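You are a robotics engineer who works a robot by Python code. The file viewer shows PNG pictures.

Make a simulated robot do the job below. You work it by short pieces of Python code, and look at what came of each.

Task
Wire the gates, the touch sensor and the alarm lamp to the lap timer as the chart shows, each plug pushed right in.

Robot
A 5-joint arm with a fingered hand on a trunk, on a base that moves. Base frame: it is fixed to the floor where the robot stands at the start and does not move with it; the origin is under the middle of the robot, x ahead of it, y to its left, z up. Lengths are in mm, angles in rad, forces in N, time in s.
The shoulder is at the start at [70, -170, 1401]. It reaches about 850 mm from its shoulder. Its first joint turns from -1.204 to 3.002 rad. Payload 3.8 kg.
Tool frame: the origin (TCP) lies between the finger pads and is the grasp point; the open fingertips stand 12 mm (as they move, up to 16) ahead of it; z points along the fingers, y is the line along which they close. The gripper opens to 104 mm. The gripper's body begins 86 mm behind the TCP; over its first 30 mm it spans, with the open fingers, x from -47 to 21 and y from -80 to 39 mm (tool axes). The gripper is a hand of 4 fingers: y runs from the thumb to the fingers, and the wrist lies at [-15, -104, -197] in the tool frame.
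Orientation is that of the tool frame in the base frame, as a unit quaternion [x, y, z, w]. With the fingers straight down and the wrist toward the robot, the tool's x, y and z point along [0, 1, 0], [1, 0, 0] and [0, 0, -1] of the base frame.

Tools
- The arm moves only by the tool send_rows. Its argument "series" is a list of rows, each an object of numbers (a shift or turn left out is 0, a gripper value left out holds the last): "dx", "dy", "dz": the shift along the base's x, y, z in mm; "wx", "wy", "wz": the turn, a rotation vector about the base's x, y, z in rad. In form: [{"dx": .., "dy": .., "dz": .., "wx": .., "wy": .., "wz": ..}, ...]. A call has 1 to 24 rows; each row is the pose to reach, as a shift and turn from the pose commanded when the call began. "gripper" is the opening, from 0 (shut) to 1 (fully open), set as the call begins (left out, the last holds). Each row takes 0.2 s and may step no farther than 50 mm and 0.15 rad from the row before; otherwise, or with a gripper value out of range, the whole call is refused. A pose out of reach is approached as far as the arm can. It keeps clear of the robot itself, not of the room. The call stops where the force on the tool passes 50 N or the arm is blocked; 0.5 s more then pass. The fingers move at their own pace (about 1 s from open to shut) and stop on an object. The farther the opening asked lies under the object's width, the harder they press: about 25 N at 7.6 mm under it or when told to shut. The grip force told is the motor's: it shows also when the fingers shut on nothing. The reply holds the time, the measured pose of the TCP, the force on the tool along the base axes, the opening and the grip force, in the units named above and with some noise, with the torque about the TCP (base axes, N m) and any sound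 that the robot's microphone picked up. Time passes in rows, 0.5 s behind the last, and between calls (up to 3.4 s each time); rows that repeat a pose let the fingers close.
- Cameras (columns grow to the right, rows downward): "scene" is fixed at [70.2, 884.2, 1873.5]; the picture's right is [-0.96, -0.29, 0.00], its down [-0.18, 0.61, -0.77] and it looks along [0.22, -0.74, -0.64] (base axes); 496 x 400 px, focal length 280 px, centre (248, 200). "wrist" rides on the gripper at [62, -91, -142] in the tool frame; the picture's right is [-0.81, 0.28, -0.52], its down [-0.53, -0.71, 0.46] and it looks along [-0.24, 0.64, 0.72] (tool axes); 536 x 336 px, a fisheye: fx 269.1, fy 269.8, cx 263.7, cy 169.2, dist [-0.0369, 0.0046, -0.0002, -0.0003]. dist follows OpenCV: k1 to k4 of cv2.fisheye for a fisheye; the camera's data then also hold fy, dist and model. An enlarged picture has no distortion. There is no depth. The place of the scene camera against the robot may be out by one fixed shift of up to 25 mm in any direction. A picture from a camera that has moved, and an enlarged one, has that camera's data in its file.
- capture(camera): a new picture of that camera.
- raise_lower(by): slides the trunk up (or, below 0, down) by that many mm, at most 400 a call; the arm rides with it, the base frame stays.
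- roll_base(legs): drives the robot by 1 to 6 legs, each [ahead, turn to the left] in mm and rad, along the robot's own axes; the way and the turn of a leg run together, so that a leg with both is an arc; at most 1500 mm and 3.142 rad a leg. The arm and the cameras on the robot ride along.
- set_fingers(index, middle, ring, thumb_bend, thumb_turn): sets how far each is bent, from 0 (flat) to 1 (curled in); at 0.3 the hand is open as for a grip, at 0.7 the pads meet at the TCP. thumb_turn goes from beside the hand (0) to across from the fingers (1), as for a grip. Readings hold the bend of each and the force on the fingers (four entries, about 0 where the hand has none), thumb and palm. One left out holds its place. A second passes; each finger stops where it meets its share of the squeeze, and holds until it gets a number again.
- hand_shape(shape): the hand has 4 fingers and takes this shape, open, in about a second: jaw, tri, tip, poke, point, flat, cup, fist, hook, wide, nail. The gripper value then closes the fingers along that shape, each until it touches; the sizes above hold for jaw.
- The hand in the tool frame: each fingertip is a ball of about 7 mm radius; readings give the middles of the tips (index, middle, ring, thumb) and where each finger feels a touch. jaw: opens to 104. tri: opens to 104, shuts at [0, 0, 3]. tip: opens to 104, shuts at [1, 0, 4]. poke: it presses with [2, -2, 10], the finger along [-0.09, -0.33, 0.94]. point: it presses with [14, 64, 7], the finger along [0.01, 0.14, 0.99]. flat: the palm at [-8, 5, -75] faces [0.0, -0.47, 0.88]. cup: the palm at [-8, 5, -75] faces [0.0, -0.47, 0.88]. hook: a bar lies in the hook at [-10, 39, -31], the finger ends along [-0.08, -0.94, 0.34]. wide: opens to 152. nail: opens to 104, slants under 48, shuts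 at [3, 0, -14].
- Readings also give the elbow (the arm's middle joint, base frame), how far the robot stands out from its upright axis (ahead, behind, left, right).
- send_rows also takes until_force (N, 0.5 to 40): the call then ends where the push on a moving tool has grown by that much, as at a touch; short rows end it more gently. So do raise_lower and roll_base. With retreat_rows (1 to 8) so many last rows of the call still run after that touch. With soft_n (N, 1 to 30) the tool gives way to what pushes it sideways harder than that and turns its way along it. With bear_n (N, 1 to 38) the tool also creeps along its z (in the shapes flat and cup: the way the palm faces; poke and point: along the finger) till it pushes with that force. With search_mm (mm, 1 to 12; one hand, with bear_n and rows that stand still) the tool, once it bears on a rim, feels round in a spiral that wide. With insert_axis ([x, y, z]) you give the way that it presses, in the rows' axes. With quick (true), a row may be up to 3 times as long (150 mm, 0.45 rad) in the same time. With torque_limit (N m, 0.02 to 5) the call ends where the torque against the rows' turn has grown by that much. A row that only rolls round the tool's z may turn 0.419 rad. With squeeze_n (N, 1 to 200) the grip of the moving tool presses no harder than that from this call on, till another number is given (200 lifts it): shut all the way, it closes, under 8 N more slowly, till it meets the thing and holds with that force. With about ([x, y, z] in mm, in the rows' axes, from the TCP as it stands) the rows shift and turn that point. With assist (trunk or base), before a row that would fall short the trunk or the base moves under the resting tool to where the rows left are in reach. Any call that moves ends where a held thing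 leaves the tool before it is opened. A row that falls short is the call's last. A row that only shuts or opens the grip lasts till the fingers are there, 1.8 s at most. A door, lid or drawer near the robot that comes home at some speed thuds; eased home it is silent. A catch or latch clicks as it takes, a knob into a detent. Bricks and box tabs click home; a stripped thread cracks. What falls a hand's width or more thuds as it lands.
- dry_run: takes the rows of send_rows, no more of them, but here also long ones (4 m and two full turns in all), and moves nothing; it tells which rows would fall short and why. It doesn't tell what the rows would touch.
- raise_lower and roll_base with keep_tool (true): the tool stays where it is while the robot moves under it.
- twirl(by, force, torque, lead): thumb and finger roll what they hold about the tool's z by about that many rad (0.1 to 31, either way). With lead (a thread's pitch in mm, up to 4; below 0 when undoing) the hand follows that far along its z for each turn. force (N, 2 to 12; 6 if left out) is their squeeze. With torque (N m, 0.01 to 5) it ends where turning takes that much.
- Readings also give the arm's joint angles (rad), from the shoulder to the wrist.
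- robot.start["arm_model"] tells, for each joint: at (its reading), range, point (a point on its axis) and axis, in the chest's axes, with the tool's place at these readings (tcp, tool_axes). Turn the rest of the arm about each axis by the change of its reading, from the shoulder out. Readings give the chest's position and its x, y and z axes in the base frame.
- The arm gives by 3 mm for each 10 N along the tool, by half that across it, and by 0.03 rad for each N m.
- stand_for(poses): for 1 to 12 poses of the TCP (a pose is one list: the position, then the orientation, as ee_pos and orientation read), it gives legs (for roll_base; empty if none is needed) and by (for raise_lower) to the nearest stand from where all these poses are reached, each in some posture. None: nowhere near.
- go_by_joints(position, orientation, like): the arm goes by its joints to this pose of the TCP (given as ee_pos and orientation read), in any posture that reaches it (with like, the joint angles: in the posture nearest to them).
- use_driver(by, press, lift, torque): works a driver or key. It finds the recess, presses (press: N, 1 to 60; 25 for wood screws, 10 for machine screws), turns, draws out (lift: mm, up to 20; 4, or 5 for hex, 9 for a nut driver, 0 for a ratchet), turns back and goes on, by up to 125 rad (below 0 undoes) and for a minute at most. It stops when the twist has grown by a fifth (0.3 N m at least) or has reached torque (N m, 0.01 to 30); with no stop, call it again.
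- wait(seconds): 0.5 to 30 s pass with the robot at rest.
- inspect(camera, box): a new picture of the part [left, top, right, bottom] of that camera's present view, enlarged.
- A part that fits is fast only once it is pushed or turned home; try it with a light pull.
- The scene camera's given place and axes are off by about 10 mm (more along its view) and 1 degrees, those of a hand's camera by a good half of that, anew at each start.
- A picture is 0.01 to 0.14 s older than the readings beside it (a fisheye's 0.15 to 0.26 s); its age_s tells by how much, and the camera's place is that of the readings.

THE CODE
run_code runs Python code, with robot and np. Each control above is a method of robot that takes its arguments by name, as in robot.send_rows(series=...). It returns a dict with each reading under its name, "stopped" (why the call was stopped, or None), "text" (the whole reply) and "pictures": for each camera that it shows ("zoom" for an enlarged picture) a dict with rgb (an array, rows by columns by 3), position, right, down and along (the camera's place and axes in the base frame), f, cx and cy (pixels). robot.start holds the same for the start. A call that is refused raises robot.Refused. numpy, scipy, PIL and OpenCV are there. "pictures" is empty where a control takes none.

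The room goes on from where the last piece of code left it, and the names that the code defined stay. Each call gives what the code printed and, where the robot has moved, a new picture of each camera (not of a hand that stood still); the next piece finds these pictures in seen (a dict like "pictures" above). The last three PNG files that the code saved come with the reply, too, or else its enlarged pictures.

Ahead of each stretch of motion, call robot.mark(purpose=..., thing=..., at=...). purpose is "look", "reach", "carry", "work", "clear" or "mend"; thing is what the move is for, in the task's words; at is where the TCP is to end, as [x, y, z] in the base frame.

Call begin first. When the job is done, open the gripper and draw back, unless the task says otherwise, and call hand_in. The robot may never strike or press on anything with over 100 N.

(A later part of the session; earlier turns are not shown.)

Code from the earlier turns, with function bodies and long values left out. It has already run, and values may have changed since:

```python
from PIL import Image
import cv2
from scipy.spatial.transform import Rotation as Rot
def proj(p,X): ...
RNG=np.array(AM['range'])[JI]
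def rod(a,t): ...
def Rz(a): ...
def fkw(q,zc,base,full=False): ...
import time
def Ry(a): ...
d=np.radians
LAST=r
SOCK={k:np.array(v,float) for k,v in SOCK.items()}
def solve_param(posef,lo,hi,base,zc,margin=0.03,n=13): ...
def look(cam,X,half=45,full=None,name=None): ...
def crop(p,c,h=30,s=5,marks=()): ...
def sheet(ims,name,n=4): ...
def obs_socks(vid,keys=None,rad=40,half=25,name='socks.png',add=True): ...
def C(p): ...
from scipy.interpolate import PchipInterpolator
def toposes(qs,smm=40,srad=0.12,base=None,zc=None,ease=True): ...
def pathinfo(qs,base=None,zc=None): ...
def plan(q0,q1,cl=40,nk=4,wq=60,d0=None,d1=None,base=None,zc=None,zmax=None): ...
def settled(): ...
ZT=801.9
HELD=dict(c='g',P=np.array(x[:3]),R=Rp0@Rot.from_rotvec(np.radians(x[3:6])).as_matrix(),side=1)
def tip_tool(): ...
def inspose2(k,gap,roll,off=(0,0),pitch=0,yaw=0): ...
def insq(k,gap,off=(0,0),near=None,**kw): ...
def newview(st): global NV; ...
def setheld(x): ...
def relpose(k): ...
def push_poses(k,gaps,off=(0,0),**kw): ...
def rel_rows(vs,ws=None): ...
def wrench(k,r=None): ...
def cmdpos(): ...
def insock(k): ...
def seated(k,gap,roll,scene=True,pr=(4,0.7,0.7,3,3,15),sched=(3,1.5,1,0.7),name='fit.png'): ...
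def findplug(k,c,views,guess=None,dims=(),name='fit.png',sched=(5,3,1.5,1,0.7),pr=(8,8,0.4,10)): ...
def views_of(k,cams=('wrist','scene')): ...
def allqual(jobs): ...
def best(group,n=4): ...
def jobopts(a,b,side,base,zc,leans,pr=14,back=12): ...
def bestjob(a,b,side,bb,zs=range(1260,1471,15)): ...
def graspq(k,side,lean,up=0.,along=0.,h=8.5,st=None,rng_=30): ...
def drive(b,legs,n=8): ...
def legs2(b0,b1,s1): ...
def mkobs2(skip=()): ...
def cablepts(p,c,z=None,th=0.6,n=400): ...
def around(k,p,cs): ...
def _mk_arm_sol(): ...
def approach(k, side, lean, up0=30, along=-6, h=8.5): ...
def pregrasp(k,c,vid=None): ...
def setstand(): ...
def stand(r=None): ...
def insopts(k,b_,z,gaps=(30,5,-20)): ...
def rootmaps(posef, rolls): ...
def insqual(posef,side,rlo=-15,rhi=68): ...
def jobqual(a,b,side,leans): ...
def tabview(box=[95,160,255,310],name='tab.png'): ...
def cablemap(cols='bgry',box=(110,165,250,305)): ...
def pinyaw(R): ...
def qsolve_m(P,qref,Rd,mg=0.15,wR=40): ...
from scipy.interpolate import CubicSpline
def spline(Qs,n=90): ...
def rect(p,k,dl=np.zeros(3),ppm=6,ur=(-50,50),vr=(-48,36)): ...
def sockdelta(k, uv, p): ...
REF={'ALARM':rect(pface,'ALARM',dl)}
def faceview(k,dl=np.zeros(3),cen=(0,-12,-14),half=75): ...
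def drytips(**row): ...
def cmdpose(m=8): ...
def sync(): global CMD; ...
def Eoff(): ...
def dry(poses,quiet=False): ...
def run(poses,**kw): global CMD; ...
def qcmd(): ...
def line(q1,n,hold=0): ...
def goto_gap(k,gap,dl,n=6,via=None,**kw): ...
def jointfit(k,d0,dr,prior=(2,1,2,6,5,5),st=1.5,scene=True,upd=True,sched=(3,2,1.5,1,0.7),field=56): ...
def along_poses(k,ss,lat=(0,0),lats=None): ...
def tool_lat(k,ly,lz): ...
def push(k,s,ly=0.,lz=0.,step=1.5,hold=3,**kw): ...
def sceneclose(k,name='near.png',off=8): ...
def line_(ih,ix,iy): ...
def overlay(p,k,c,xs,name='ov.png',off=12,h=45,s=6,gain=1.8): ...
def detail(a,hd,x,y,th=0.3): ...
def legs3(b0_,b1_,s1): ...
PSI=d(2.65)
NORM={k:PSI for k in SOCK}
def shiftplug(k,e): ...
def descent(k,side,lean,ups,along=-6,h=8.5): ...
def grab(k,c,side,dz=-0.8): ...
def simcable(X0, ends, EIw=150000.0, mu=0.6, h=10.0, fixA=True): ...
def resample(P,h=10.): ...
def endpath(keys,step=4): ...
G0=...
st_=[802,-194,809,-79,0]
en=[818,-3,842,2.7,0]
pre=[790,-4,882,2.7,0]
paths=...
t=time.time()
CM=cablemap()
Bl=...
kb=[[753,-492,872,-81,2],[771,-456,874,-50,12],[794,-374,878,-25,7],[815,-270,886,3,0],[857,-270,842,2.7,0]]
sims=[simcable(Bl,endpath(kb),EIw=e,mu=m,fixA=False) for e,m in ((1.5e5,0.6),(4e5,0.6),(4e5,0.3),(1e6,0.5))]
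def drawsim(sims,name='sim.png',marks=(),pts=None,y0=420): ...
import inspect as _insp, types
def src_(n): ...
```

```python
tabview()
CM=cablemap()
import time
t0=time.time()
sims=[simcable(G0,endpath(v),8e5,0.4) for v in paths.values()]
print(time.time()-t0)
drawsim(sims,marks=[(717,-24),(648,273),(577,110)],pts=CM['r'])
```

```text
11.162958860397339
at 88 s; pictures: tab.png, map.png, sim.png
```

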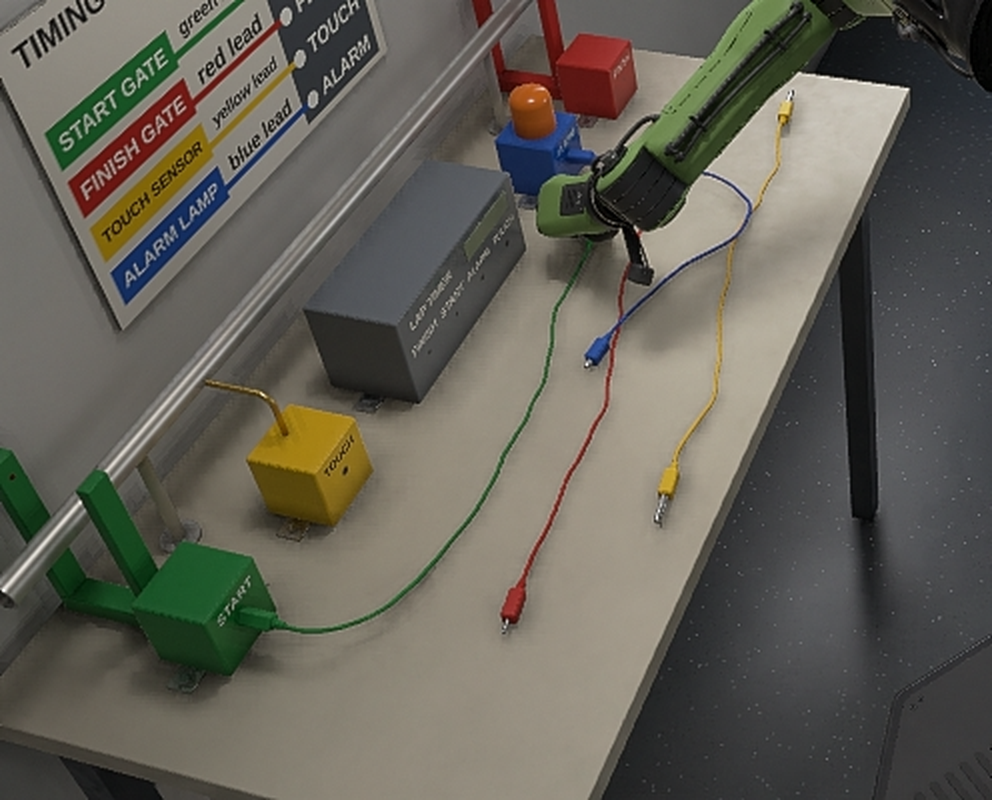

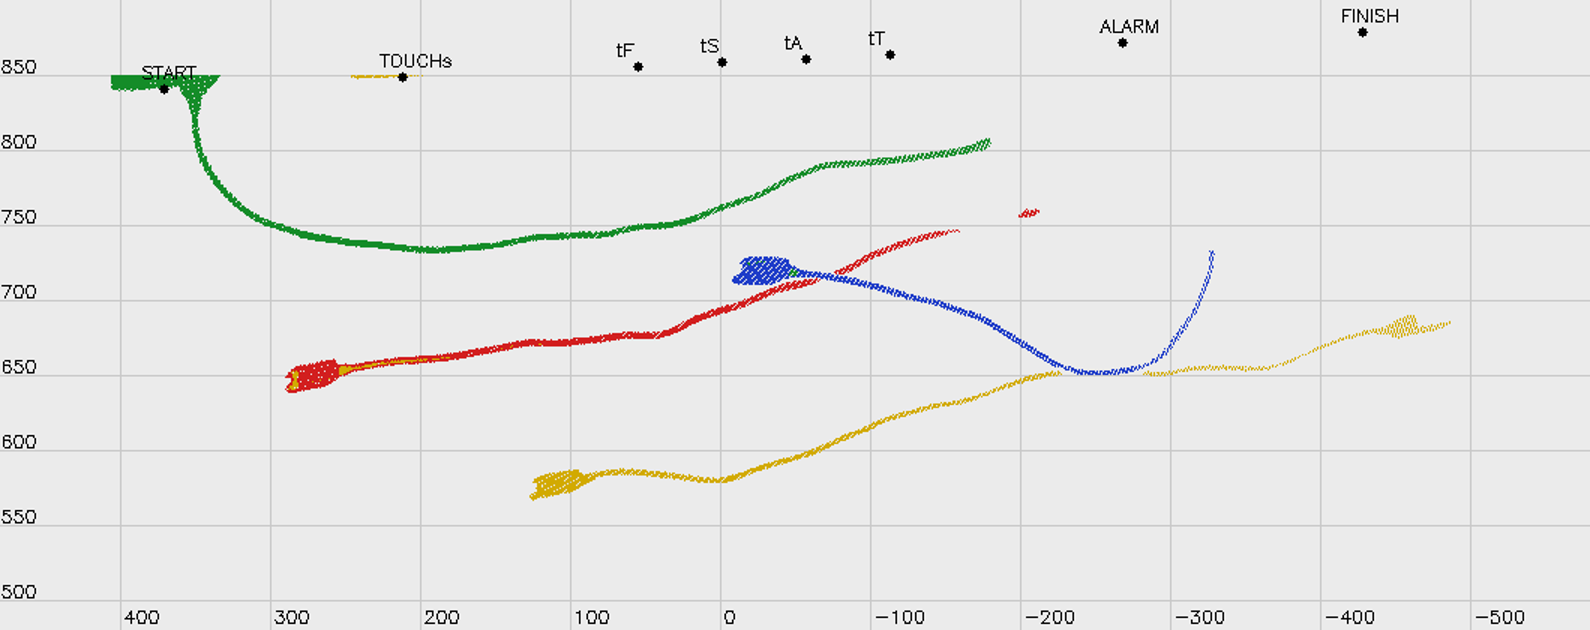

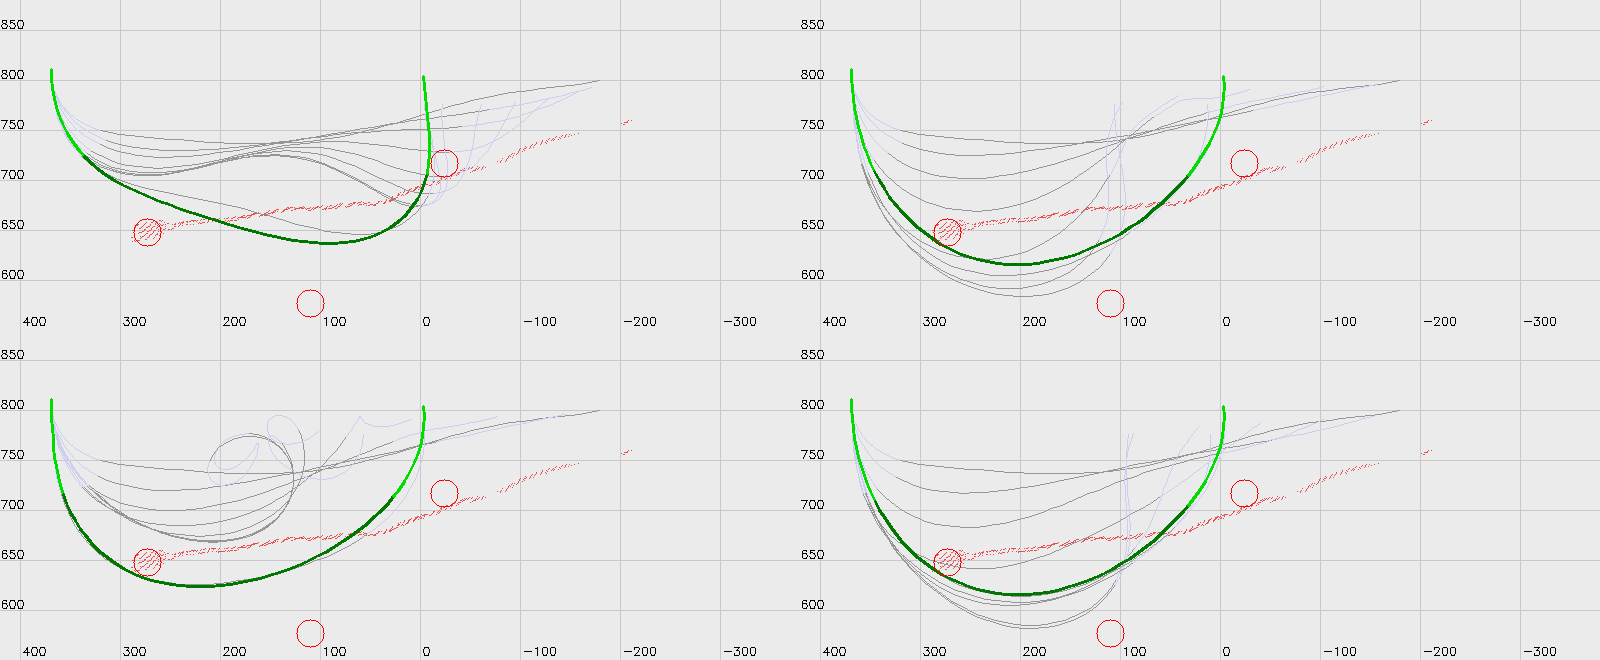

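```python
paths2={
'late':[st_,[800,-175,860,-79,0],[797,-70,900,-68,5],[792,-10,900,-35,3],[790,-4,882,2.7,0],en],
'o35':[st_,[800,-175,860,-79,0],[797,-60,900,-65,5],[792,30,900,-30,3],[790,20,888,-5,0],pre,en],
'hi':[st_,[800,-170,880,-79,0],[797,-80,950,-65,5],[792,0,950,-25,3],pre,en],
'o60':[st_,[800,-175,860,-79,0],[797,-50,900,-65,5],[792,55,900,-25,3],[790,35,888,-3,0],pre,en],
}
sims=[simcable(G0,endpath(v),8e5,0.4) for v in paths2.values()]
drawsim(sims,marks=[(717,-24),(648,273),(577,110)],pts=CM['r'])
for nm,sm in zip(paths2,sims):
    A=np.array(sm)
    print(nm,[ (np.linalg.norm(A-np.array([*m,809]),axis=-1).min().round(),np.linalg.norm(A[-1]-np.array([*m,809]),axis=-1).min().round()) for m in [(717,-24),(717,0),(648,273),(577,110)]])
```

```text
late [(np.float64(45.0), np.float64(45.0)), (np.float64(26.0), np.float64(26.0)), (np.float64(6.0), np.float64(18.0)), (np.float64(60.0), np.float64(64.0))]
o35 [(np.float64(44.0), np.float64(44.0)), (np.float64(25.0), np.float64(25.0)), (np.float64(6.0), np.float64(15.0)), (np.float64(49.0), np.float64(58.0))]
hi [(np.float64(25.0), np.float64(25.0)), (np.float64(15.0), np.float64(15.0)), (np.float64(24.0), np.float64(24.0)), (np.float64(56.0), np.float64(56.0))]
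o60 [(np.float64(44.0), np.float64(44.0)), (np.float64(25.0), np.float64(25.0)), (np.float64(6.0), np.float64(15.0)), (np.float64(43.0), np.float64(58.0))]
at 88 s; pictures: sim.png
```

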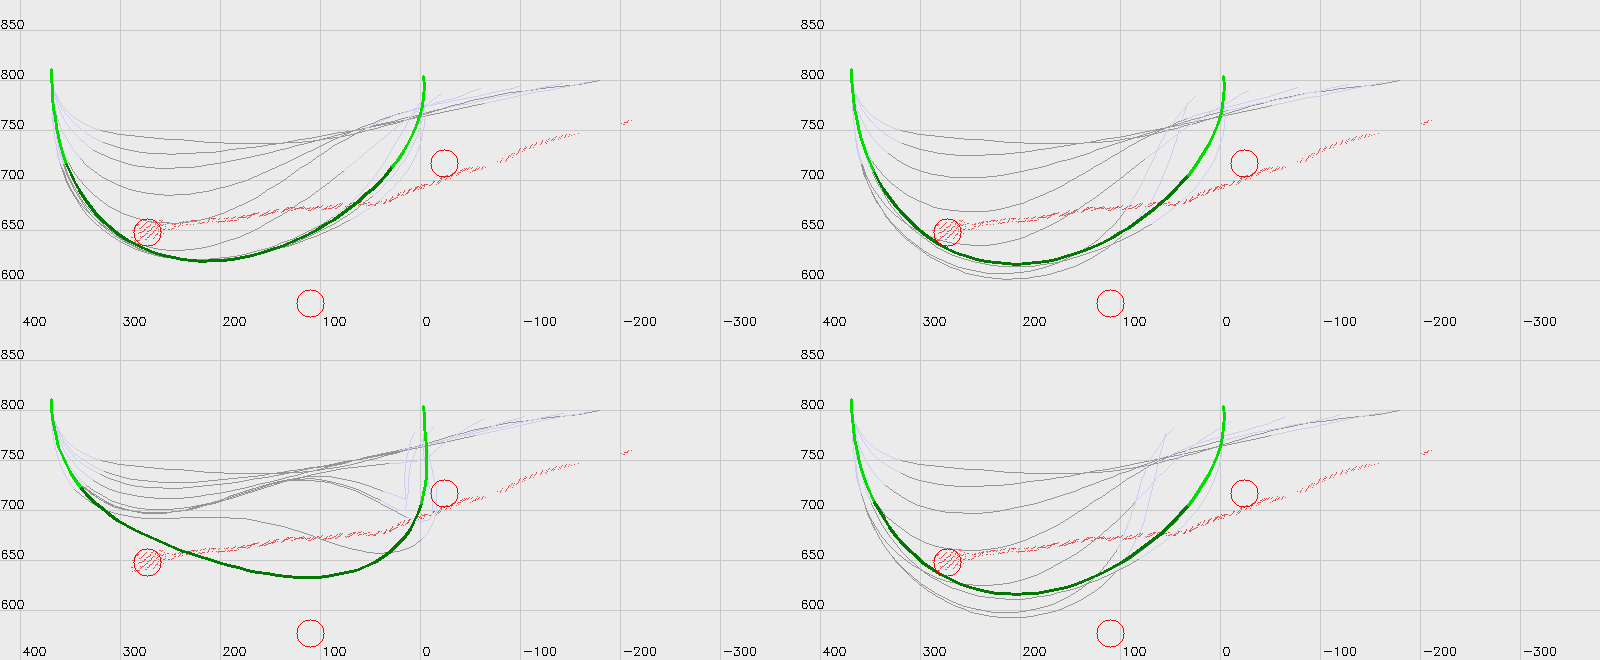

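```python
base,zc=stand()
qa=qcmd(); q1,ro=insq('tS',28,off=(0,42),near=0); print(ro,q1,qa)
def plugends(qs,step=2):
    o=[]
    for q in qs[::step]+[qs[-1]]:
        P,R=fkw(q,zc,base); a=R@HELD['R'][:,0]; o.append((P+R@HELD['P']-a*25,a))
    return o
qs=plan(qa,q1,cl=35,d0=(0,0,1),d1=(0.3,0,-0.95),zmax=950); pathinfo(qs)
for q in qs[::10]:
    P,R=fkw(q,zc,base); a=R@HELD['R'][:,0]; print(P.round(),np.degrees([np.arctan2(a[1],a[0]),np.arcsin(a[2])]).round())
q2,ro2=insq('tS',0,near=0); q3,ro3=insq('tS',-14,near=0); print(ro2,ro3,q2,q3)
tail=[q1+(q3-q1)*t for t in np.linspace(0,1,20)]
sims=[simcable(G0,plugends(qs+tail,1),E_,m_) for E_,m_ in ((6e5,0.5),(1e6,0.35))]
drawsim(sims,marks=[(717,-24),(648,273),(577,110)],pts=CM['r'])
```

```text
-65.70881113335147 [ 0.03  0.61  1.78 -1.73 -1.27] [-0.58  1.03  1.68 -1.23  1.04]
path [[801, -186, 811], [797, -185, 819], [790, -175, 838], [788, -153, 856], [790, -119, 868], [794, -78, 874], [796, -38, 880], [796, -10, 883], [795, -3, 884]]
clear [8, 10, 16, 25, 33, 37, 36, 35, 34, 36, 40, 46, 48, 47] margin [0.57 1.01 0.67 0.28 1.74] maxstep 0.03
[ 801. -186.  811.] [-81.  -0.]
[ 797. -186.  818.] [-77.   4.]
[ 791. -178.  834.] [-70.  11.]
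[ 788. -160.  851.] [-61.  16.]
[ 788. -132.  864.] [-51.  18.]
[792. -97. 872.] [-41.  17.]
[795. -59. 877.] [-30.  14.]
[796. -26. 881.] [-18.  11.]
[795.  -6. 884.] [-6.  6.]
1.8892201295386664 7.548502762524138 [-0.65  1.21  1.6   0.    0.27] [-0.59  1.15  1.49  0.15  0.27]
at 88 s; pictures: sim.png
```

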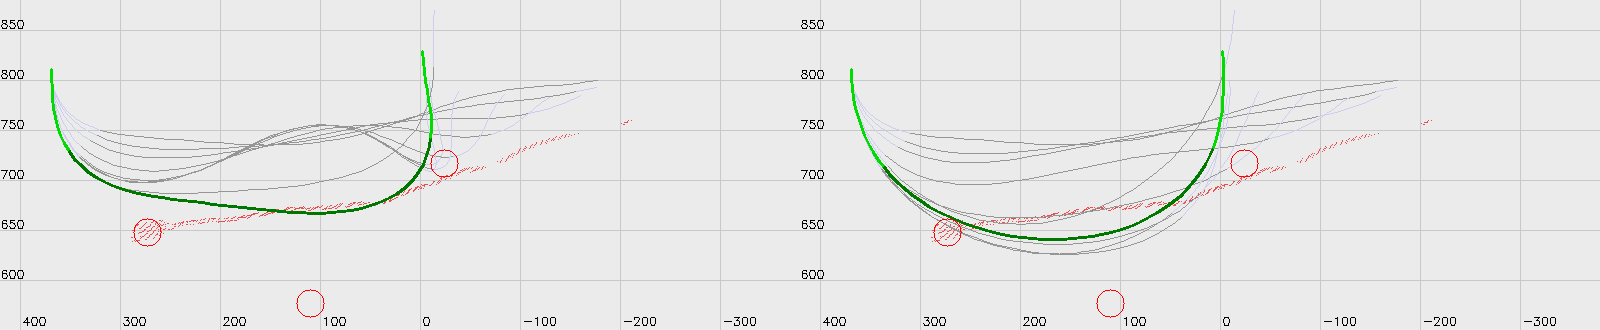

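```python
for gap,up in ((28,42),(28,30),(28,20),(20,30),(20,20),(15,0),(3.5,0),(-8,0),(-14,0)):
    s=solve_param(lambda r:inspose2('tS',gap,r,(0,up)),-80,40,base,zc,n=25)
    print(gap,up,[(round(t,1),q.round(2).tolist()) for t,q in s])
print(RNG)
```

```text
28 42 [(-65.7, [0.03, 0.61, 1.78, -1.73, -1.27])]
28 30 [(-64.9, [0.02, 0.6, 1.75, -1.69, -1.25]), (-25.8, [-1.06, 1.87, 1.91, -0.54, 0.73])]
28 20 [(-64.1, [0.01, 0.6, 1.73, -1.65, -1.24])]
20 30 [(-65.1, [0.04, 0.61, 1.72, -1.68, -1.27]), (-26.3, [-1.07, 1.9, 1.88, -0.52, 0.76])]
20 20 [(-64.4, [0.03, 0.6, 1.7, -1.64, -1.26]), (-11.3, [-0.81, 1.45, 1.81, -0.31, 0.4])]
15 0 [(-63.2, [0.03, 0.58, 1.64, -1.56, -1.25]), (-2.6, [-0.7, 1.25, 1.69, -0.12, 0.27])]
3.5 0 [(-63.5, [0.06, 0.59, 1.59, -1.55, -1.27]), (0.7, [-0.66, 1.22, 1.62, -0.03, 0.27])]
-8 0 [(-63.8, [0.09, 0.59, 1.55, -1.53, -1.29]), (4.9, [-0.62, 1.18, 1.54, 0.08, 0.27])]
-14 0 [(-63.9, [0.11, 0.59, 1.52, -1.52, -1.3]), (7.5, [-0.59, 1.15, 1.49, 0.15, 0.27])]
[[-1.15  2.97]
 [-0.4   2.57]
 [ 0.03  2.51]
 [-2.01  2.01]
 [-3.    3.  ]]
at 88 s; pictures: none, as the robot has not moved
```

```python
Pd,Rd=inspose2('tS',28,-5,(0,40)); q1=qsolve_m(Pd,q2,Rd); P,R=fkw(q1,zc,base); print(q1,P,np.degrees(Rot.from_matrix(R@Rd.T).as_rotvec()))
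qs=plan(qa,q1,cl=35,d0=(0,0,1),d1=(0.2,0.5,-0.85),zmax=950); pathinfo(qs)
for q in qs[::10]:
    P,R=fkw(q,zc,base); a=R@HELD['R'][:,0]; print(P.round(),np.degrees([np.arctan2(a[1],a[0]),np.arcsin(a[2])]).round(),q.round(2))
tail=[q1+(q3-q1)*t for t in np.linspace(0,1,20)]
sims=[simcable(G0,plugends(qs+tail,1),E_,m_) for E_,m_ in ((6e5,0.5),(1e6,0.35))]
drawsim(sims,marks=[(717,-24),(648,273),(577,110)],pts=CM['r'])
# where would the socket be in the wrist picture?
P,R=fkw(q1,zc,base); print('socket in tool',R.T@(SOCK['tS']-P), [R.T@(SOCK[k]-P) for k in ('tF','tA')])
```

```text
[-0.85  1.56  1.48  0.49  0.62] [798.43  -1.41 877.4 ] [ 5.44 19.24 14.52]
path [[801, -186, 811], [797, -179, 832], [797, -142, 849], [799, -95, 854], [803, -50, 853], [804, -17, 854], [801, -1, 862], [799, 0, 874], [798, -2, 878]]
clear [8, 18, 30, 35, 35, 35, 34, 35, 34, 34, 35, 36, 37, 38] margin [0.27 0.95 0.61 0.78 1.96] maxstep 0.034
[ 801. -186.  811.] [-81.  -0.] [-0.58  1.03  1.68 -1.23  1.04]
[ 798. -181.  830.] [-67.   4.] [-0.74  1.17  1.78 -1.15  1.  ]
[ 796. -150.  847.] [-54.   5.] [-0.82  1.29  1.87 -1.08  0.95]
[ 798. -108.  854.] [-41.   3.] [-0.86  1.38  1.9  -0.94  0.9 ]
[802. -66. 854.] [-28.  -2.] [-0.87  1.46  1.88 -0.7   0.84]
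[804. -30. 853.] [-14.  -8.] [-0.88  1.52  1.8  -0.39  0.79]
[803.  -8. 857.] [ -2. -13.] [-0.88  1.57  1.69 -0.06  0.75]
[800.   0. 867.] [  9. -18.] [-0.88  1.6   1.58  0.24  0.73]
[799.  -1. 876.] [ 16. -20.] [-0.88  1.61  1.5   0.43  0.69]
socket in tool [-40.01 -22.1   52.85] [array([-53.31,  31.49,  62.4 ]), array([-26.69, -75.68,  43.31])]
at 88 s; pictures: sim.png
```

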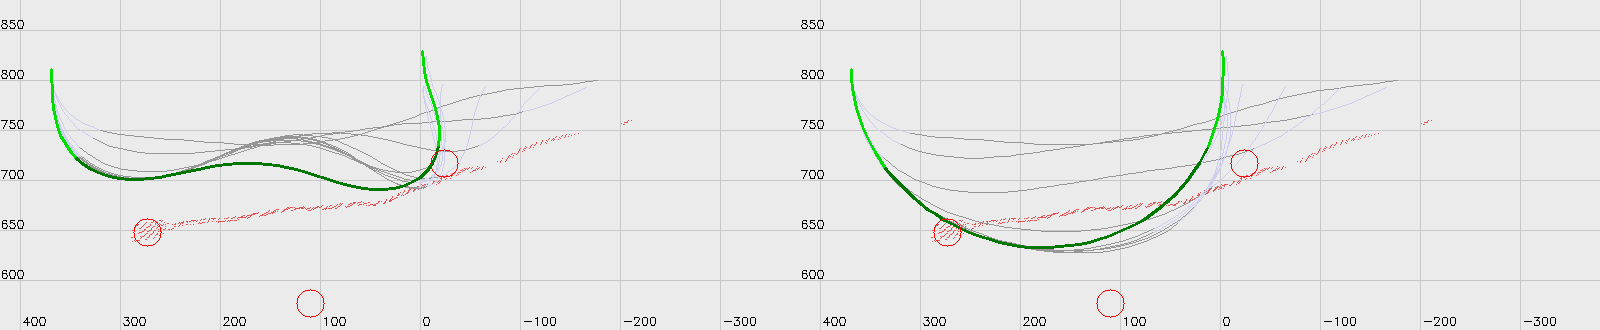

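```python
q1,ro=insq('tS',14,off=(0,2),near=0); print(ro,q1)
def wp(P,yaw,pitch,roll,qref):
    Rp=Rz(d(yaw))@Ry(d(-pitch)); R0_=Rz(d(yaw))@Ry(d(-pitch))@rod(np.array([1.,0,0]),d(roll))@Rz(PSI).T@inspose2('tS',14,0)[1]
    return qsolve_m(np.array(P,float),qref,R0_)
cands={}
for nm,(zm,ym,yw) in {'a':(875,-85,-45),'b':(905,-85,-45),'c':(885,-70,-55),'d':(905,-60,-50)}.items():
    w1=wp([800,-180,835],-78,0,0,qa); w2=wp([797,ym,zm],yw,0,0,(qa+q1)/2); w3=wp([799,-12,(zm+845)/2],-10,0,-5,q1)
    cands[nm]=spline([qa,w1,w2,w3,q1]); pathinfo(cands[nm])
    for q in (w1,w2,w3):
        P,R=fkw(q,zc,base); a=R@HELD['R'][:,0]; print(nm,P.round(),np.degrees([np.arctan2(a[1],a[0]),np.arcsin(a[2])]).round(),q.round(2))
tail=[q1+(q3-q1)*t for t in np.linspace(0,1,12)]
sims=[simcable(G0,plugends(qs_+tail,1),E_,m_) for qs_ in cands.values() for E_,m_ in ((6e5,0.5),(1e6,0.35))]
drawsim(sims,marks=[(717,-24),(648,273),(577,110)],pts=CM['r'])
```

```text
-3.085107648342499 [-0.71  1.26  1.7  -0.13  0.28]
clear [8, 25, 26, 25, 27, 32, 38, 42, 46, 47, 46, 42, 39, 37] margin [0.28 1.09 0.53 0.74 1.81] maxstep 0.025
a [ 800. -180.  835.] [-78.   1.] [-0.66  1.12  1.77 -1.26  1.12]
a [797. -85. 875.] [-48.  -0.] [-0.87  1.46  1.98 -1.03  1.12]
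a [799. -12. 860.] [-11.  -1.] [-0.75  1.35  1.87 -0.51  0.5 ]
clear [8, 26, 26, 25, 27, 33, 41, 45, 47, 46, 44, 40, 37, 37] margin [0.22 0.96 0.45 0.71 1.72] maxstep 0.025
b [ 800. -180.  835.] [-78.   1.] [-0.66  1.12  1.77 -1.26  1.12]
b [797. -84. 904.] [-50.   6.] [-0.93  1.58  2.06 -1.22  1.25]
b [799. -11. 874.] [-13.   0.] [-0.79  1.44  1.93 -0.61  0.6 ]
clear [8, 25, 29, 32, 34, 34, 34, 35, 36, 41, 44, 42, 39, 37] margin [0.39 1.18 0.5  0.71 1.88] maxstep 0.025
c [ 800. -180.  835.] [-78.   1.] [-0.66  1.12  1.77 -1.26  1.12]
c [797. -70. 885.] [-55.   0.] [-0.63  1.22  2.   -1.21  0.9 ]
c [799. -12. 865.] [-12.  -1.] [-0.76  1.38  1.89 -0.54  0.54]
clear [8, 26, 26, 23, 24, 29, 36, 43, 46, 46, 44, 40, 38, 37] margin [0.26 0.97 0.45 0.72 1.66] maxstep 0.028
d [ 800. -180.  835.] [-78.   1.] [-0.66  1.12  1.77 -1.26  1.12]
d [797. -60. 905.] [-50.   0.] [-0.89  1.58  2.06 -1.16  1.29]
d [799. -11. 874.] [-13.   0.] [-0.79  1.44  1.93 -0.61  0.6 ]
at 88 s; pictures: sim.png
```

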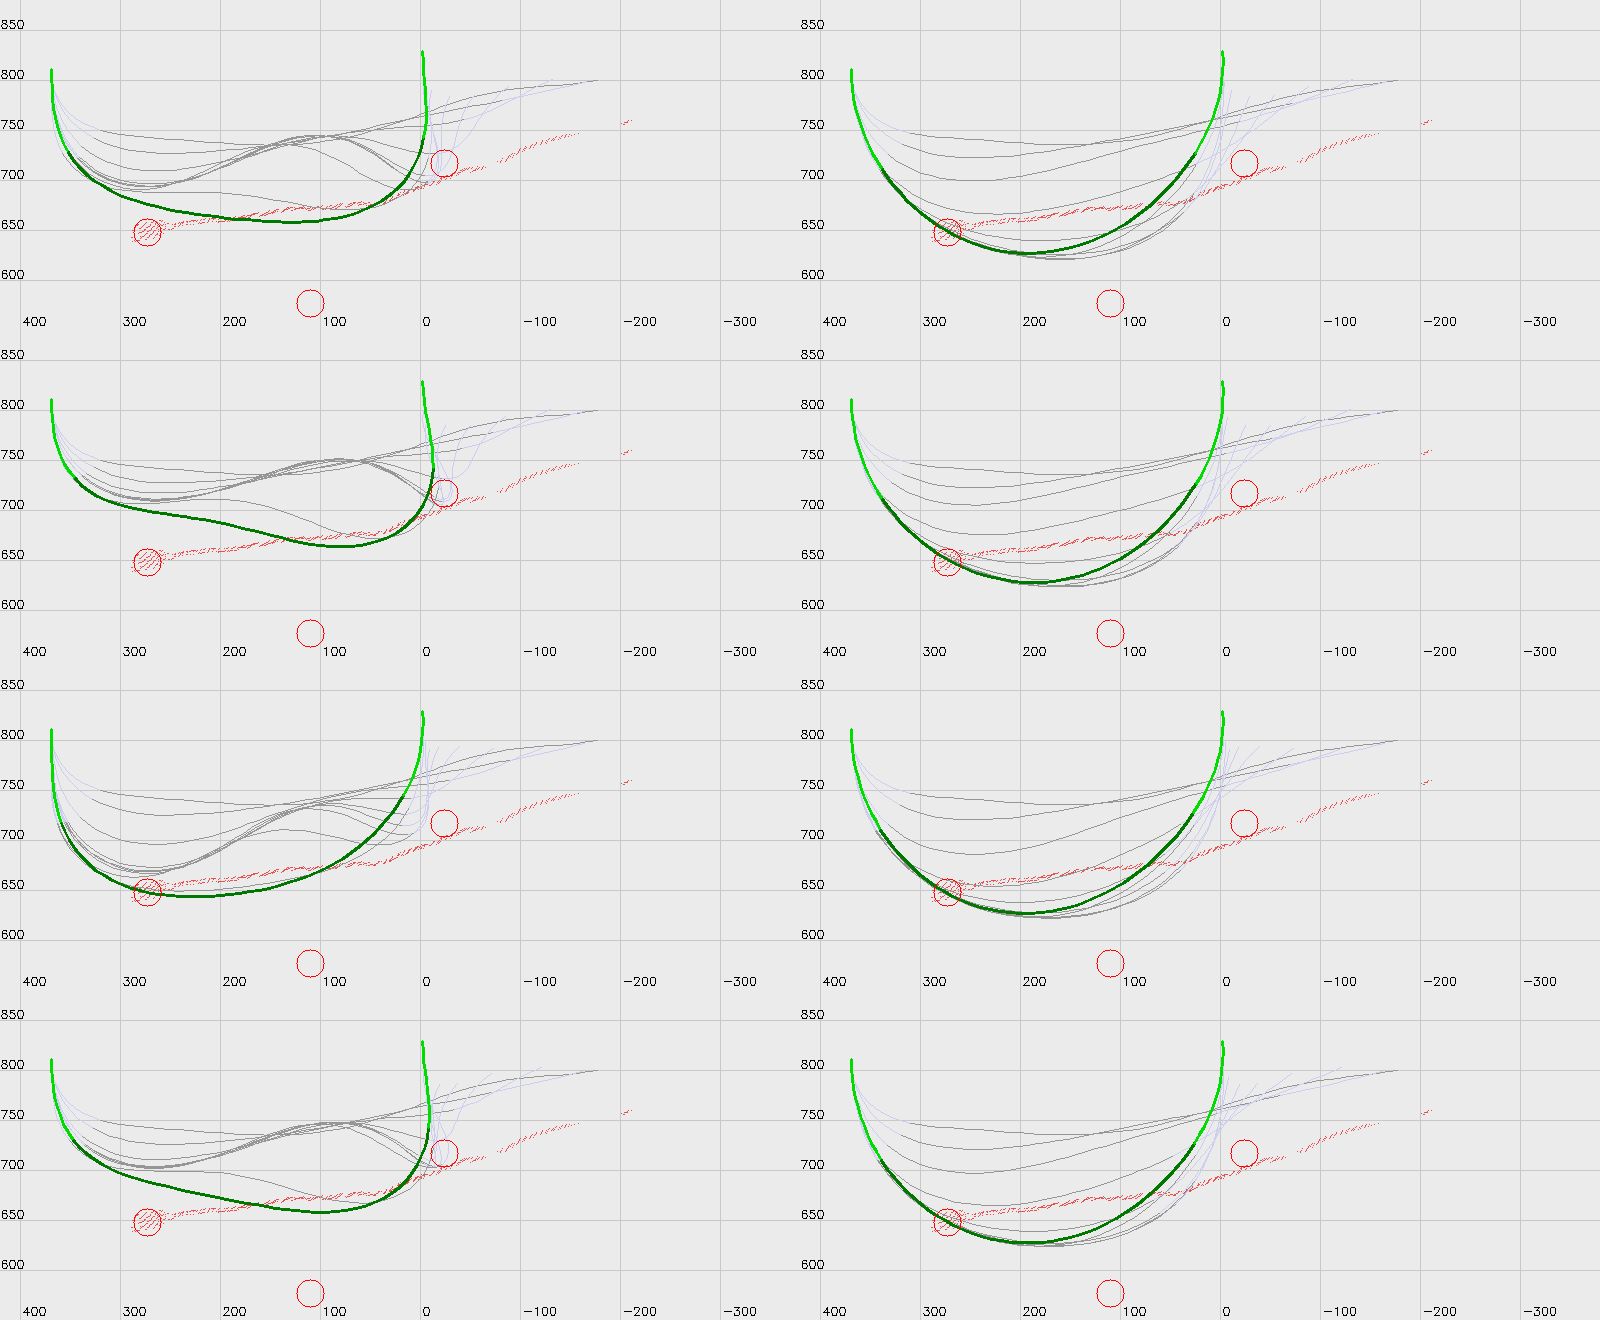

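```python
qs=cands['a']; ps=toposes(qs,smm=30,srad=0.1); print(len(ps))
robot.mark(purpose='carry',thing='green lead plug to the timer START socket',at=ps[-1][0].round().tolist())
r=run(ps)
tabview()
vid=newview('F'); g=obs_socks(vid,['tA','tT','tS','tF'],add=False); print({k:v[2] for k,v in g.items()})
```

```text
17
{'t': 91.6, 'stopped': None, 'ee_pos': [809.4, -4.2, 841.6], 'wrist_force': [0.0, 0.5, 0.2], 'width': 9.5, 'grip_force': 11.0, 'joint angles': [-0.707, 1.264, 0.0, 1.7, 0.0, -0.136, 0.288], 'chest position': [168.7, -9.7, 1290.5]}
settled [810.72  -2.54 841.34] minus cmd [ 1.68  0.71 -2.77] [ 0.01  0.06 -0.17]
tA res px [ 5.88 14.42] mm [0.48 1.19] size [5.87 7.42]
{'tA': array([271.94, 338.5 ])}
at 92 s; pictures: scene, wrist, tab.png, socks.png
```

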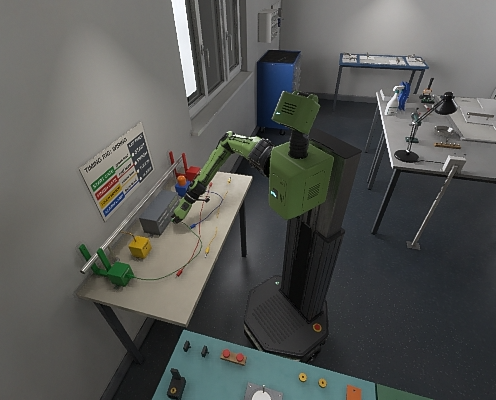

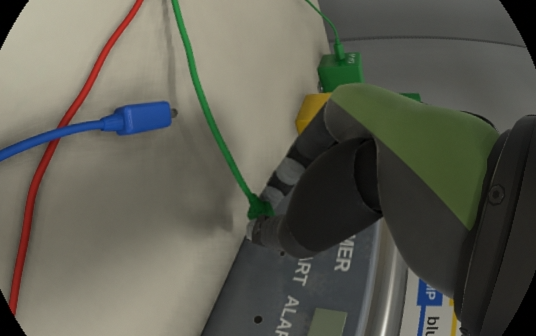

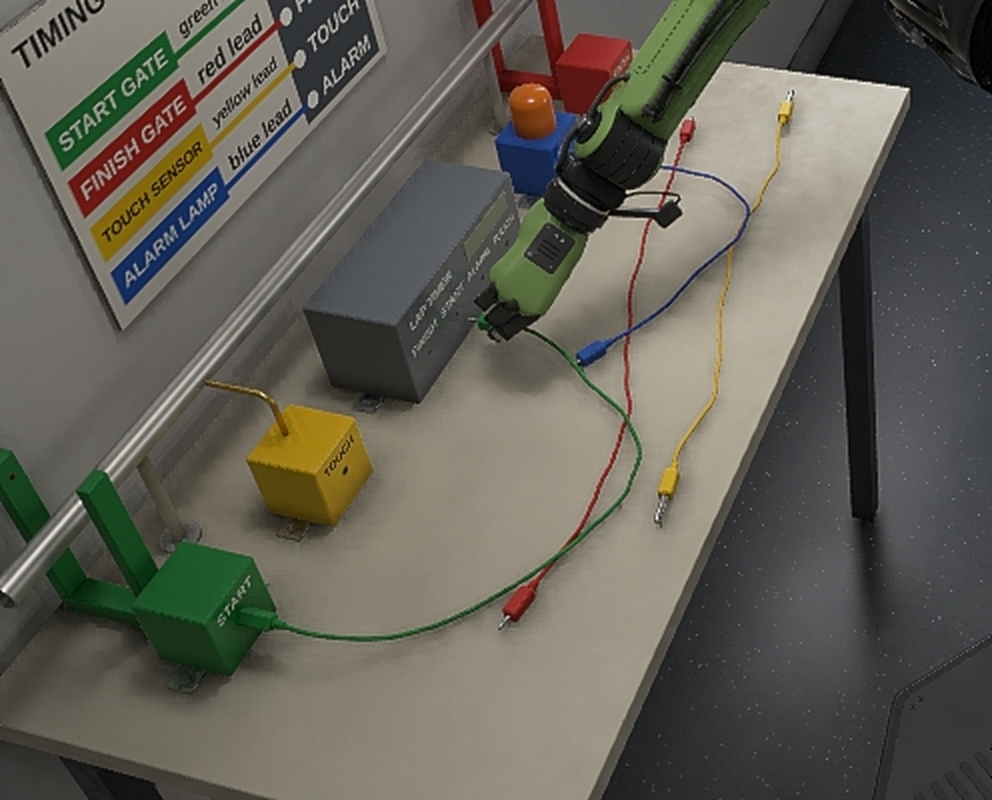

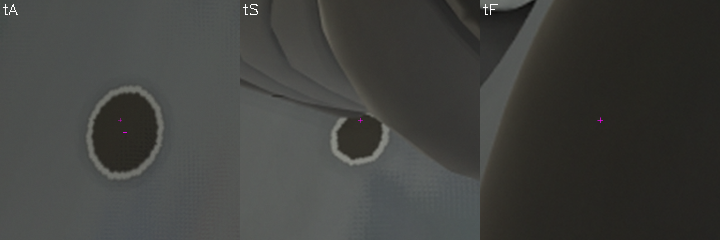

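```python
print(LAST['text'])
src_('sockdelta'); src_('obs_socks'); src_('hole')
Pt,Rt=settled(); Xc=Pt+Rt@HELD['P']
a=look('wrist',Xc,45); b=look('scene',Xc,20)
sheet([cv2.resize(np.clip(x['rgb']*1.5,0,255).astype('uint8'),(800,int(800*x['rgb'].shape[0]/x['rgb'].shape[1])))[:500] for x in (a,)]+[cv2.resize(np.clip(b['rgb']*1.5,0,255).astype('uint8'),(800,645))[70:570]],'near.png',2)
```

```text
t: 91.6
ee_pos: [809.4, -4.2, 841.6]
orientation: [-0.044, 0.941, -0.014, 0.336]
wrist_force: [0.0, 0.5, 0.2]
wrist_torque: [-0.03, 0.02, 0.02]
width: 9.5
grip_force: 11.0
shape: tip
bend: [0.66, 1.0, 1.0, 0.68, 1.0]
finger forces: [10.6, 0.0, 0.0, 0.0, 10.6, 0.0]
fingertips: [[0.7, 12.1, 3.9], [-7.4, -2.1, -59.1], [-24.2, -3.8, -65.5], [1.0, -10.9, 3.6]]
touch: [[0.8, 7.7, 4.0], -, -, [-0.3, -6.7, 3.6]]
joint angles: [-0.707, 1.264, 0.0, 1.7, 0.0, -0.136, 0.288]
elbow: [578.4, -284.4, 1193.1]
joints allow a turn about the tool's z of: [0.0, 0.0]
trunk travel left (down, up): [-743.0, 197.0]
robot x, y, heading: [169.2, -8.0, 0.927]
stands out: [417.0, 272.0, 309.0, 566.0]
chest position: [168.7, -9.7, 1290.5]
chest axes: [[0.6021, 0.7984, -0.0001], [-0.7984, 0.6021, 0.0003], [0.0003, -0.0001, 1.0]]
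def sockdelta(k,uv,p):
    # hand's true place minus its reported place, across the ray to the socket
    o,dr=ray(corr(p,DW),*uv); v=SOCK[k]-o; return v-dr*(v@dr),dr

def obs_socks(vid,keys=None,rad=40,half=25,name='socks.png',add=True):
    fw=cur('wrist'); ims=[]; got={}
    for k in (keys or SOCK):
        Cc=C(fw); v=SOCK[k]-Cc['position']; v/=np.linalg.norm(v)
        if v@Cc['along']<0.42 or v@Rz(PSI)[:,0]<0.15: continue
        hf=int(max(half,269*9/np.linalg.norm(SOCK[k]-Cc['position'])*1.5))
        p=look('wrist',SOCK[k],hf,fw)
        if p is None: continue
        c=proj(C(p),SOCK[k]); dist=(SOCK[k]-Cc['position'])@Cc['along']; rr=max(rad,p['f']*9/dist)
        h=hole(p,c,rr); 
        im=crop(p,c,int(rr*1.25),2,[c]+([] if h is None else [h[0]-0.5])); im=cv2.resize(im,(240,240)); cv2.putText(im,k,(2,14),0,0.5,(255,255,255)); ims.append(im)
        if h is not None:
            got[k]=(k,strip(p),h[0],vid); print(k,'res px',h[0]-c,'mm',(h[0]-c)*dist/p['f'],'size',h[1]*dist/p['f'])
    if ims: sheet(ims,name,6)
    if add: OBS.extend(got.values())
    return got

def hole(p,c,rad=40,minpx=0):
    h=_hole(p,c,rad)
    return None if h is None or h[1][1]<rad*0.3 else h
at 92 s; pictures: near.png
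```

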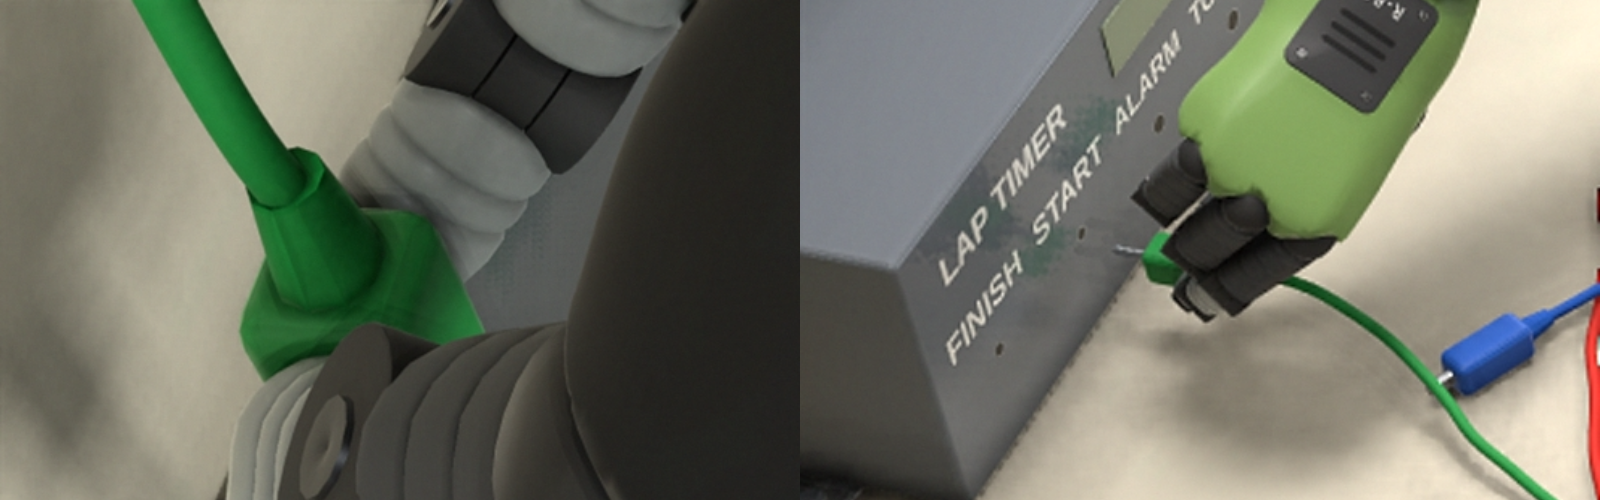

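```python
o=g['tA']; d0,dr=sockdelta('tA',o[2],o[1]); print(d0,dr)
print(HELD['P'],HELD['R'][:,0],HELD['R'])
dl,views=jointfit('tS',d0,dr)
print(HELD['R'])
```

```text
[-0.45  0.74 -0.7 ] [ 0.9   0.19 -0.39]
[-4.5  -0.44  4.42] [-0.77 -0.03  0.63] [[-0.77  0.04 -0.63]
 [-0.03  0.99  0.11]
 [ 0.63  0.1  -0.77]]
fit [-4.12 -0.62  5.75  1.33  1.    0.92 -0.27] sd [0.46 0.48 0.8  3.17 1.16 1.46 1.06] med 0.1 68
delta [-0.7   0.69 -0.6 ] tip rel [-12.42   1.36  -3.13] yaw,pitch [ 0.6  -1.19] held [-4.12 -0.62  5.75] [-0.76 -0.02  0.65] touch [[0.8, 7.7, 4.0], None, None, [-0.3, -6.7, 3.6]]
[[-0.76  0.04 -0.65]
 [-0.02  1.    0.08]
 [ 0.65  0.07 -0.76]]
at 92 s; pictures: fit.png, near.png
```

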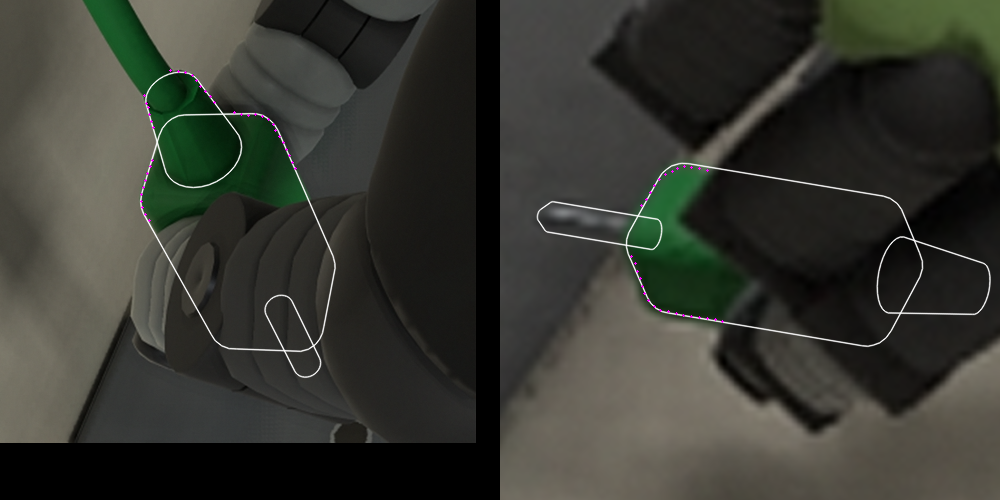

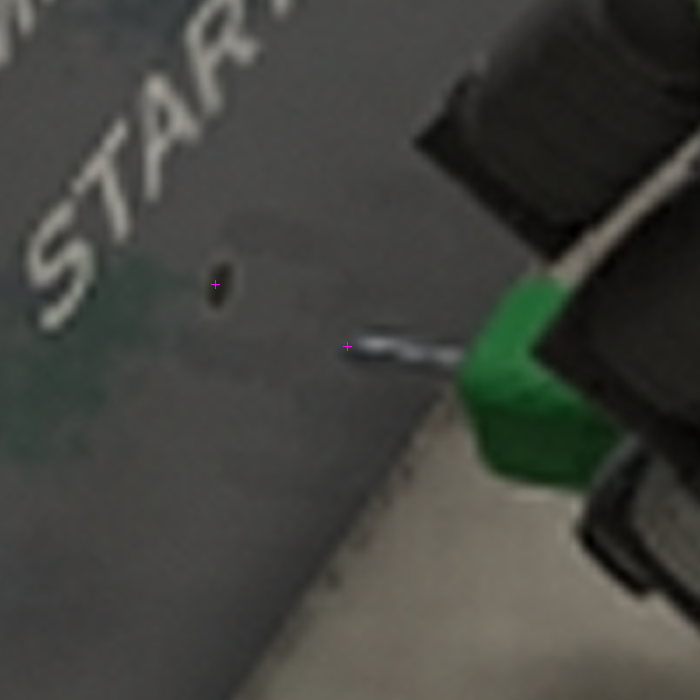

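```python
k='tS'
REF[k]=rect(look('wrist',SOCK['tA']+[0,14,8],62),'tA',dl)
ps,q=goto_gap(k,3.5,dl,n=4,near=0); print(ps[-1][0],q)
robot.mark(purpose='carry',thing='green lead plug to the timer START socket',at=ps[-1][0].round().tolist())
r=run(ps,gripper=0.0)
print(r['fingertips'],r['finger forces'])
g=obs_socks(vid,['tA','tS'],add=False)
o=g['tA']; d0,dr=sockdelta('tA',o[2],o[1]); print(d0,dr)
dl,views=jointfit(k,d0,dr)
```

```text
[817.96  -3.84 846.59] [-0.69  1.27  1.69 -0.15  0.28]
{'t': 92.7, 'stopped': None, 'ee_pos': [817.5, -3.4, 848.0], 'wrist_force': [-0.4, -0.1, 0.0], 'width': 9.9, 'grip_force': 11.2, 'joint angles': [-0.691, 1.265, 0.0, 1.693, 0.0, -0.152, 0.279], 'chest position': [168.7, -9.7, 1290.5]}
settled [817.41  -3.79 846.41] minus cmd [-0.55  0.06 -0.18] [-0.03 -0.08  0.1 ]
[[0.7, 12.1, 3.9], [-7.4, -2.1, -59.1], [-24.2, -3.8, -65.5], [0.0, -11.3, 2.5]] [10.9, 0.1, 0.1, 0.0, 10.9, 0.0]
tA res px [16.97 19.53] mm [1.4  1.61] size [5.85 7.42]
[-0.89  0.73 -1.63] [ 0.9   0.19 -0.4 ]
fit [-5.15  0.04  6.64 -0.17 -1.87 -1.42  1.63] sd [0.45 0.48 0.8  3.36 1.15 1.54 1.07] med 0.12 74
delta [ 0.58  1.04 -2.29] tip rel [-3.14 -0.11  2.06] yaw,pitch [-1.01  2.14] held [-5.15  0.04  6.64] [-0.78 -0.04  0.62] touch [[1.2, 8.6, 3.9], None, None, [0.3, -6.9, 3.3]]
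at 93 s; pictures: scene, wrist, socks.png, fit.png, near.png
```

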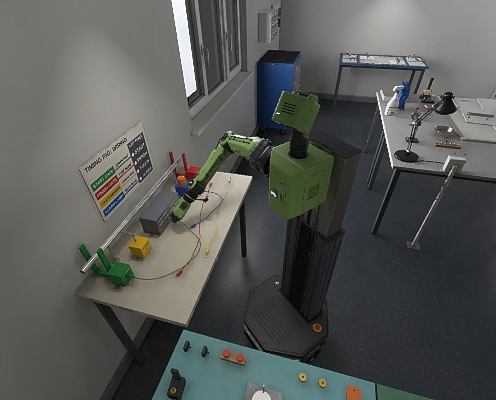

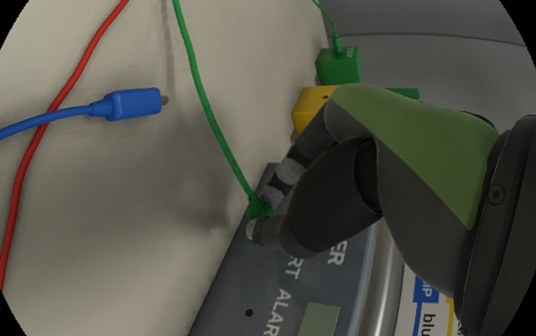

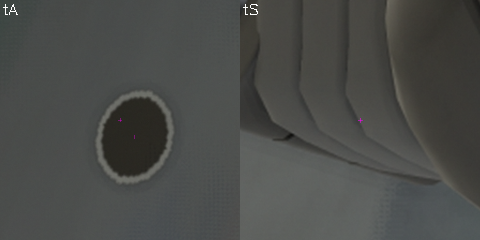

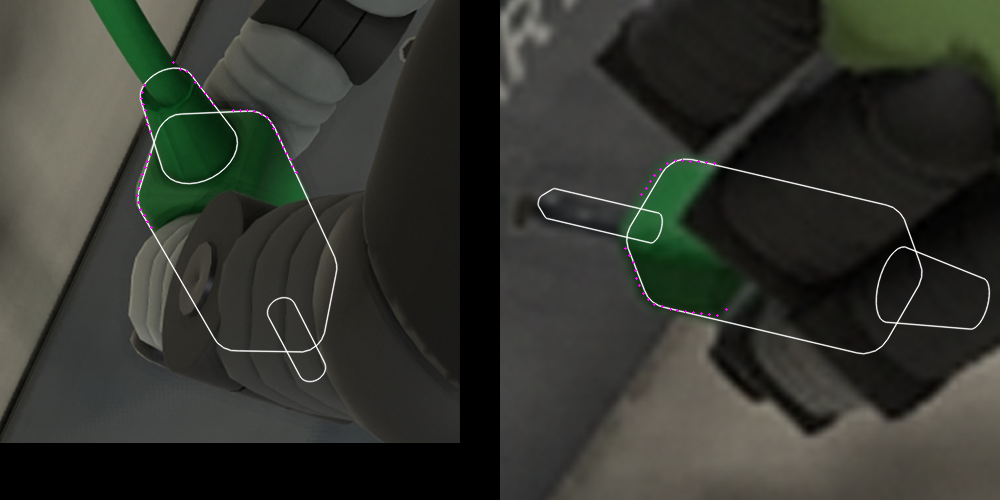

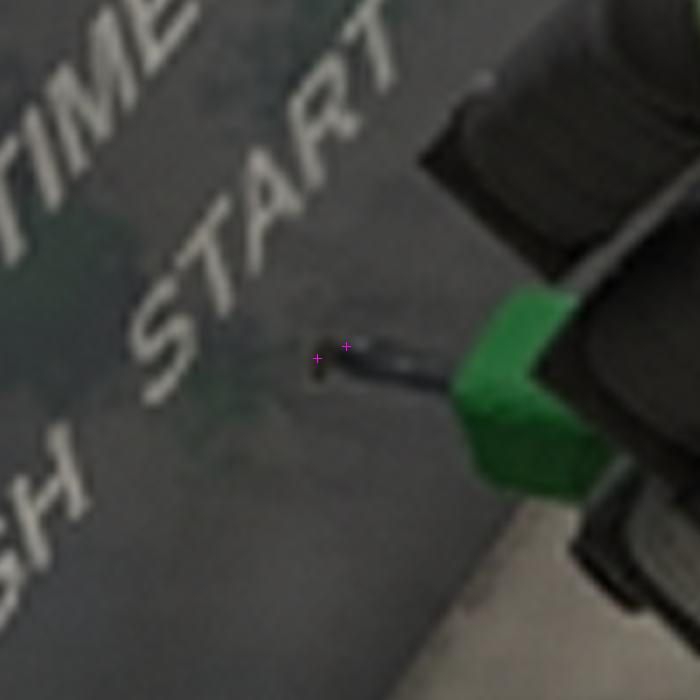

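```python
from scipy.spatial.transform import Rotation as Rot
HELD['P']=np.array([-4.3,-0.5,5.9]); Rh=np.array([[-0.76,0.04,-0.65],[-0.022,1.0,0.08],[0.65,0.07,-0.76]]); u_,_,vt=np.linalg.svd(Rh); HELD['R']=u_@vt
dl,views=jointfit(k,d0,dr,prior=(0.4,0.4,0.4,3,0.5,0.7),sched=(2,1.5,1,0.7))
# averaged close view of pin and hole
X=SOCK[k]-Rz(NORM[k])[:,0]*6; acc=[]
for i in range(6):
    p=look('scene',X,20); acc.append(p['rgb'].astype(float))
p=dict(p); p['rgb']=np.clip(np.mean(acc,0)*2.2,0,255).astype('uint8'); Cp=C(p); Pt,Rt=settled(); tip=Pt+Rt@tip_tool()+dl; a=Rt@HELD['R'][:,0]
Image.fromarray(crop(p,proj(Cp,X),25,16,[proj(Cp,tip)-0.5,proj(Cp,tip-a*7)-0.5,proj(Cp,tip-a*14)-0.5,proj(Cp,SOCK[k])-0.5])).save('near.png')
U=Rz(NORM[k]); print([ (proj(Cp,SOCK[k]+U[:,i])-proj(Cp,SOCK[k]))*16 for i in range(3)])
```

```text
fit [-4.52 -0.42  5.91 -0.55 -0.18  0.08  2.26] sd [0.19 0.24 0.31 2.32 0.44 0.59 0.74] med 0.17 71
delta [ 1.14  1.16 -2.54] tip rel [-3.49  0.06  1.03] yaw,pitch [0.06 0.27] held [-4.52 -0.42  5.91] [-0.76 -0.02  0.65] touch [[1.2, 8.6, 3.9], None, None, [0.3, -6.9, 3.3]]
[array([-26.68,  -5.13]), array([-14.21,  19.92]), array([ -6.03, -21.43])]
at 93 s; pictures: fit.png, near.png
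```

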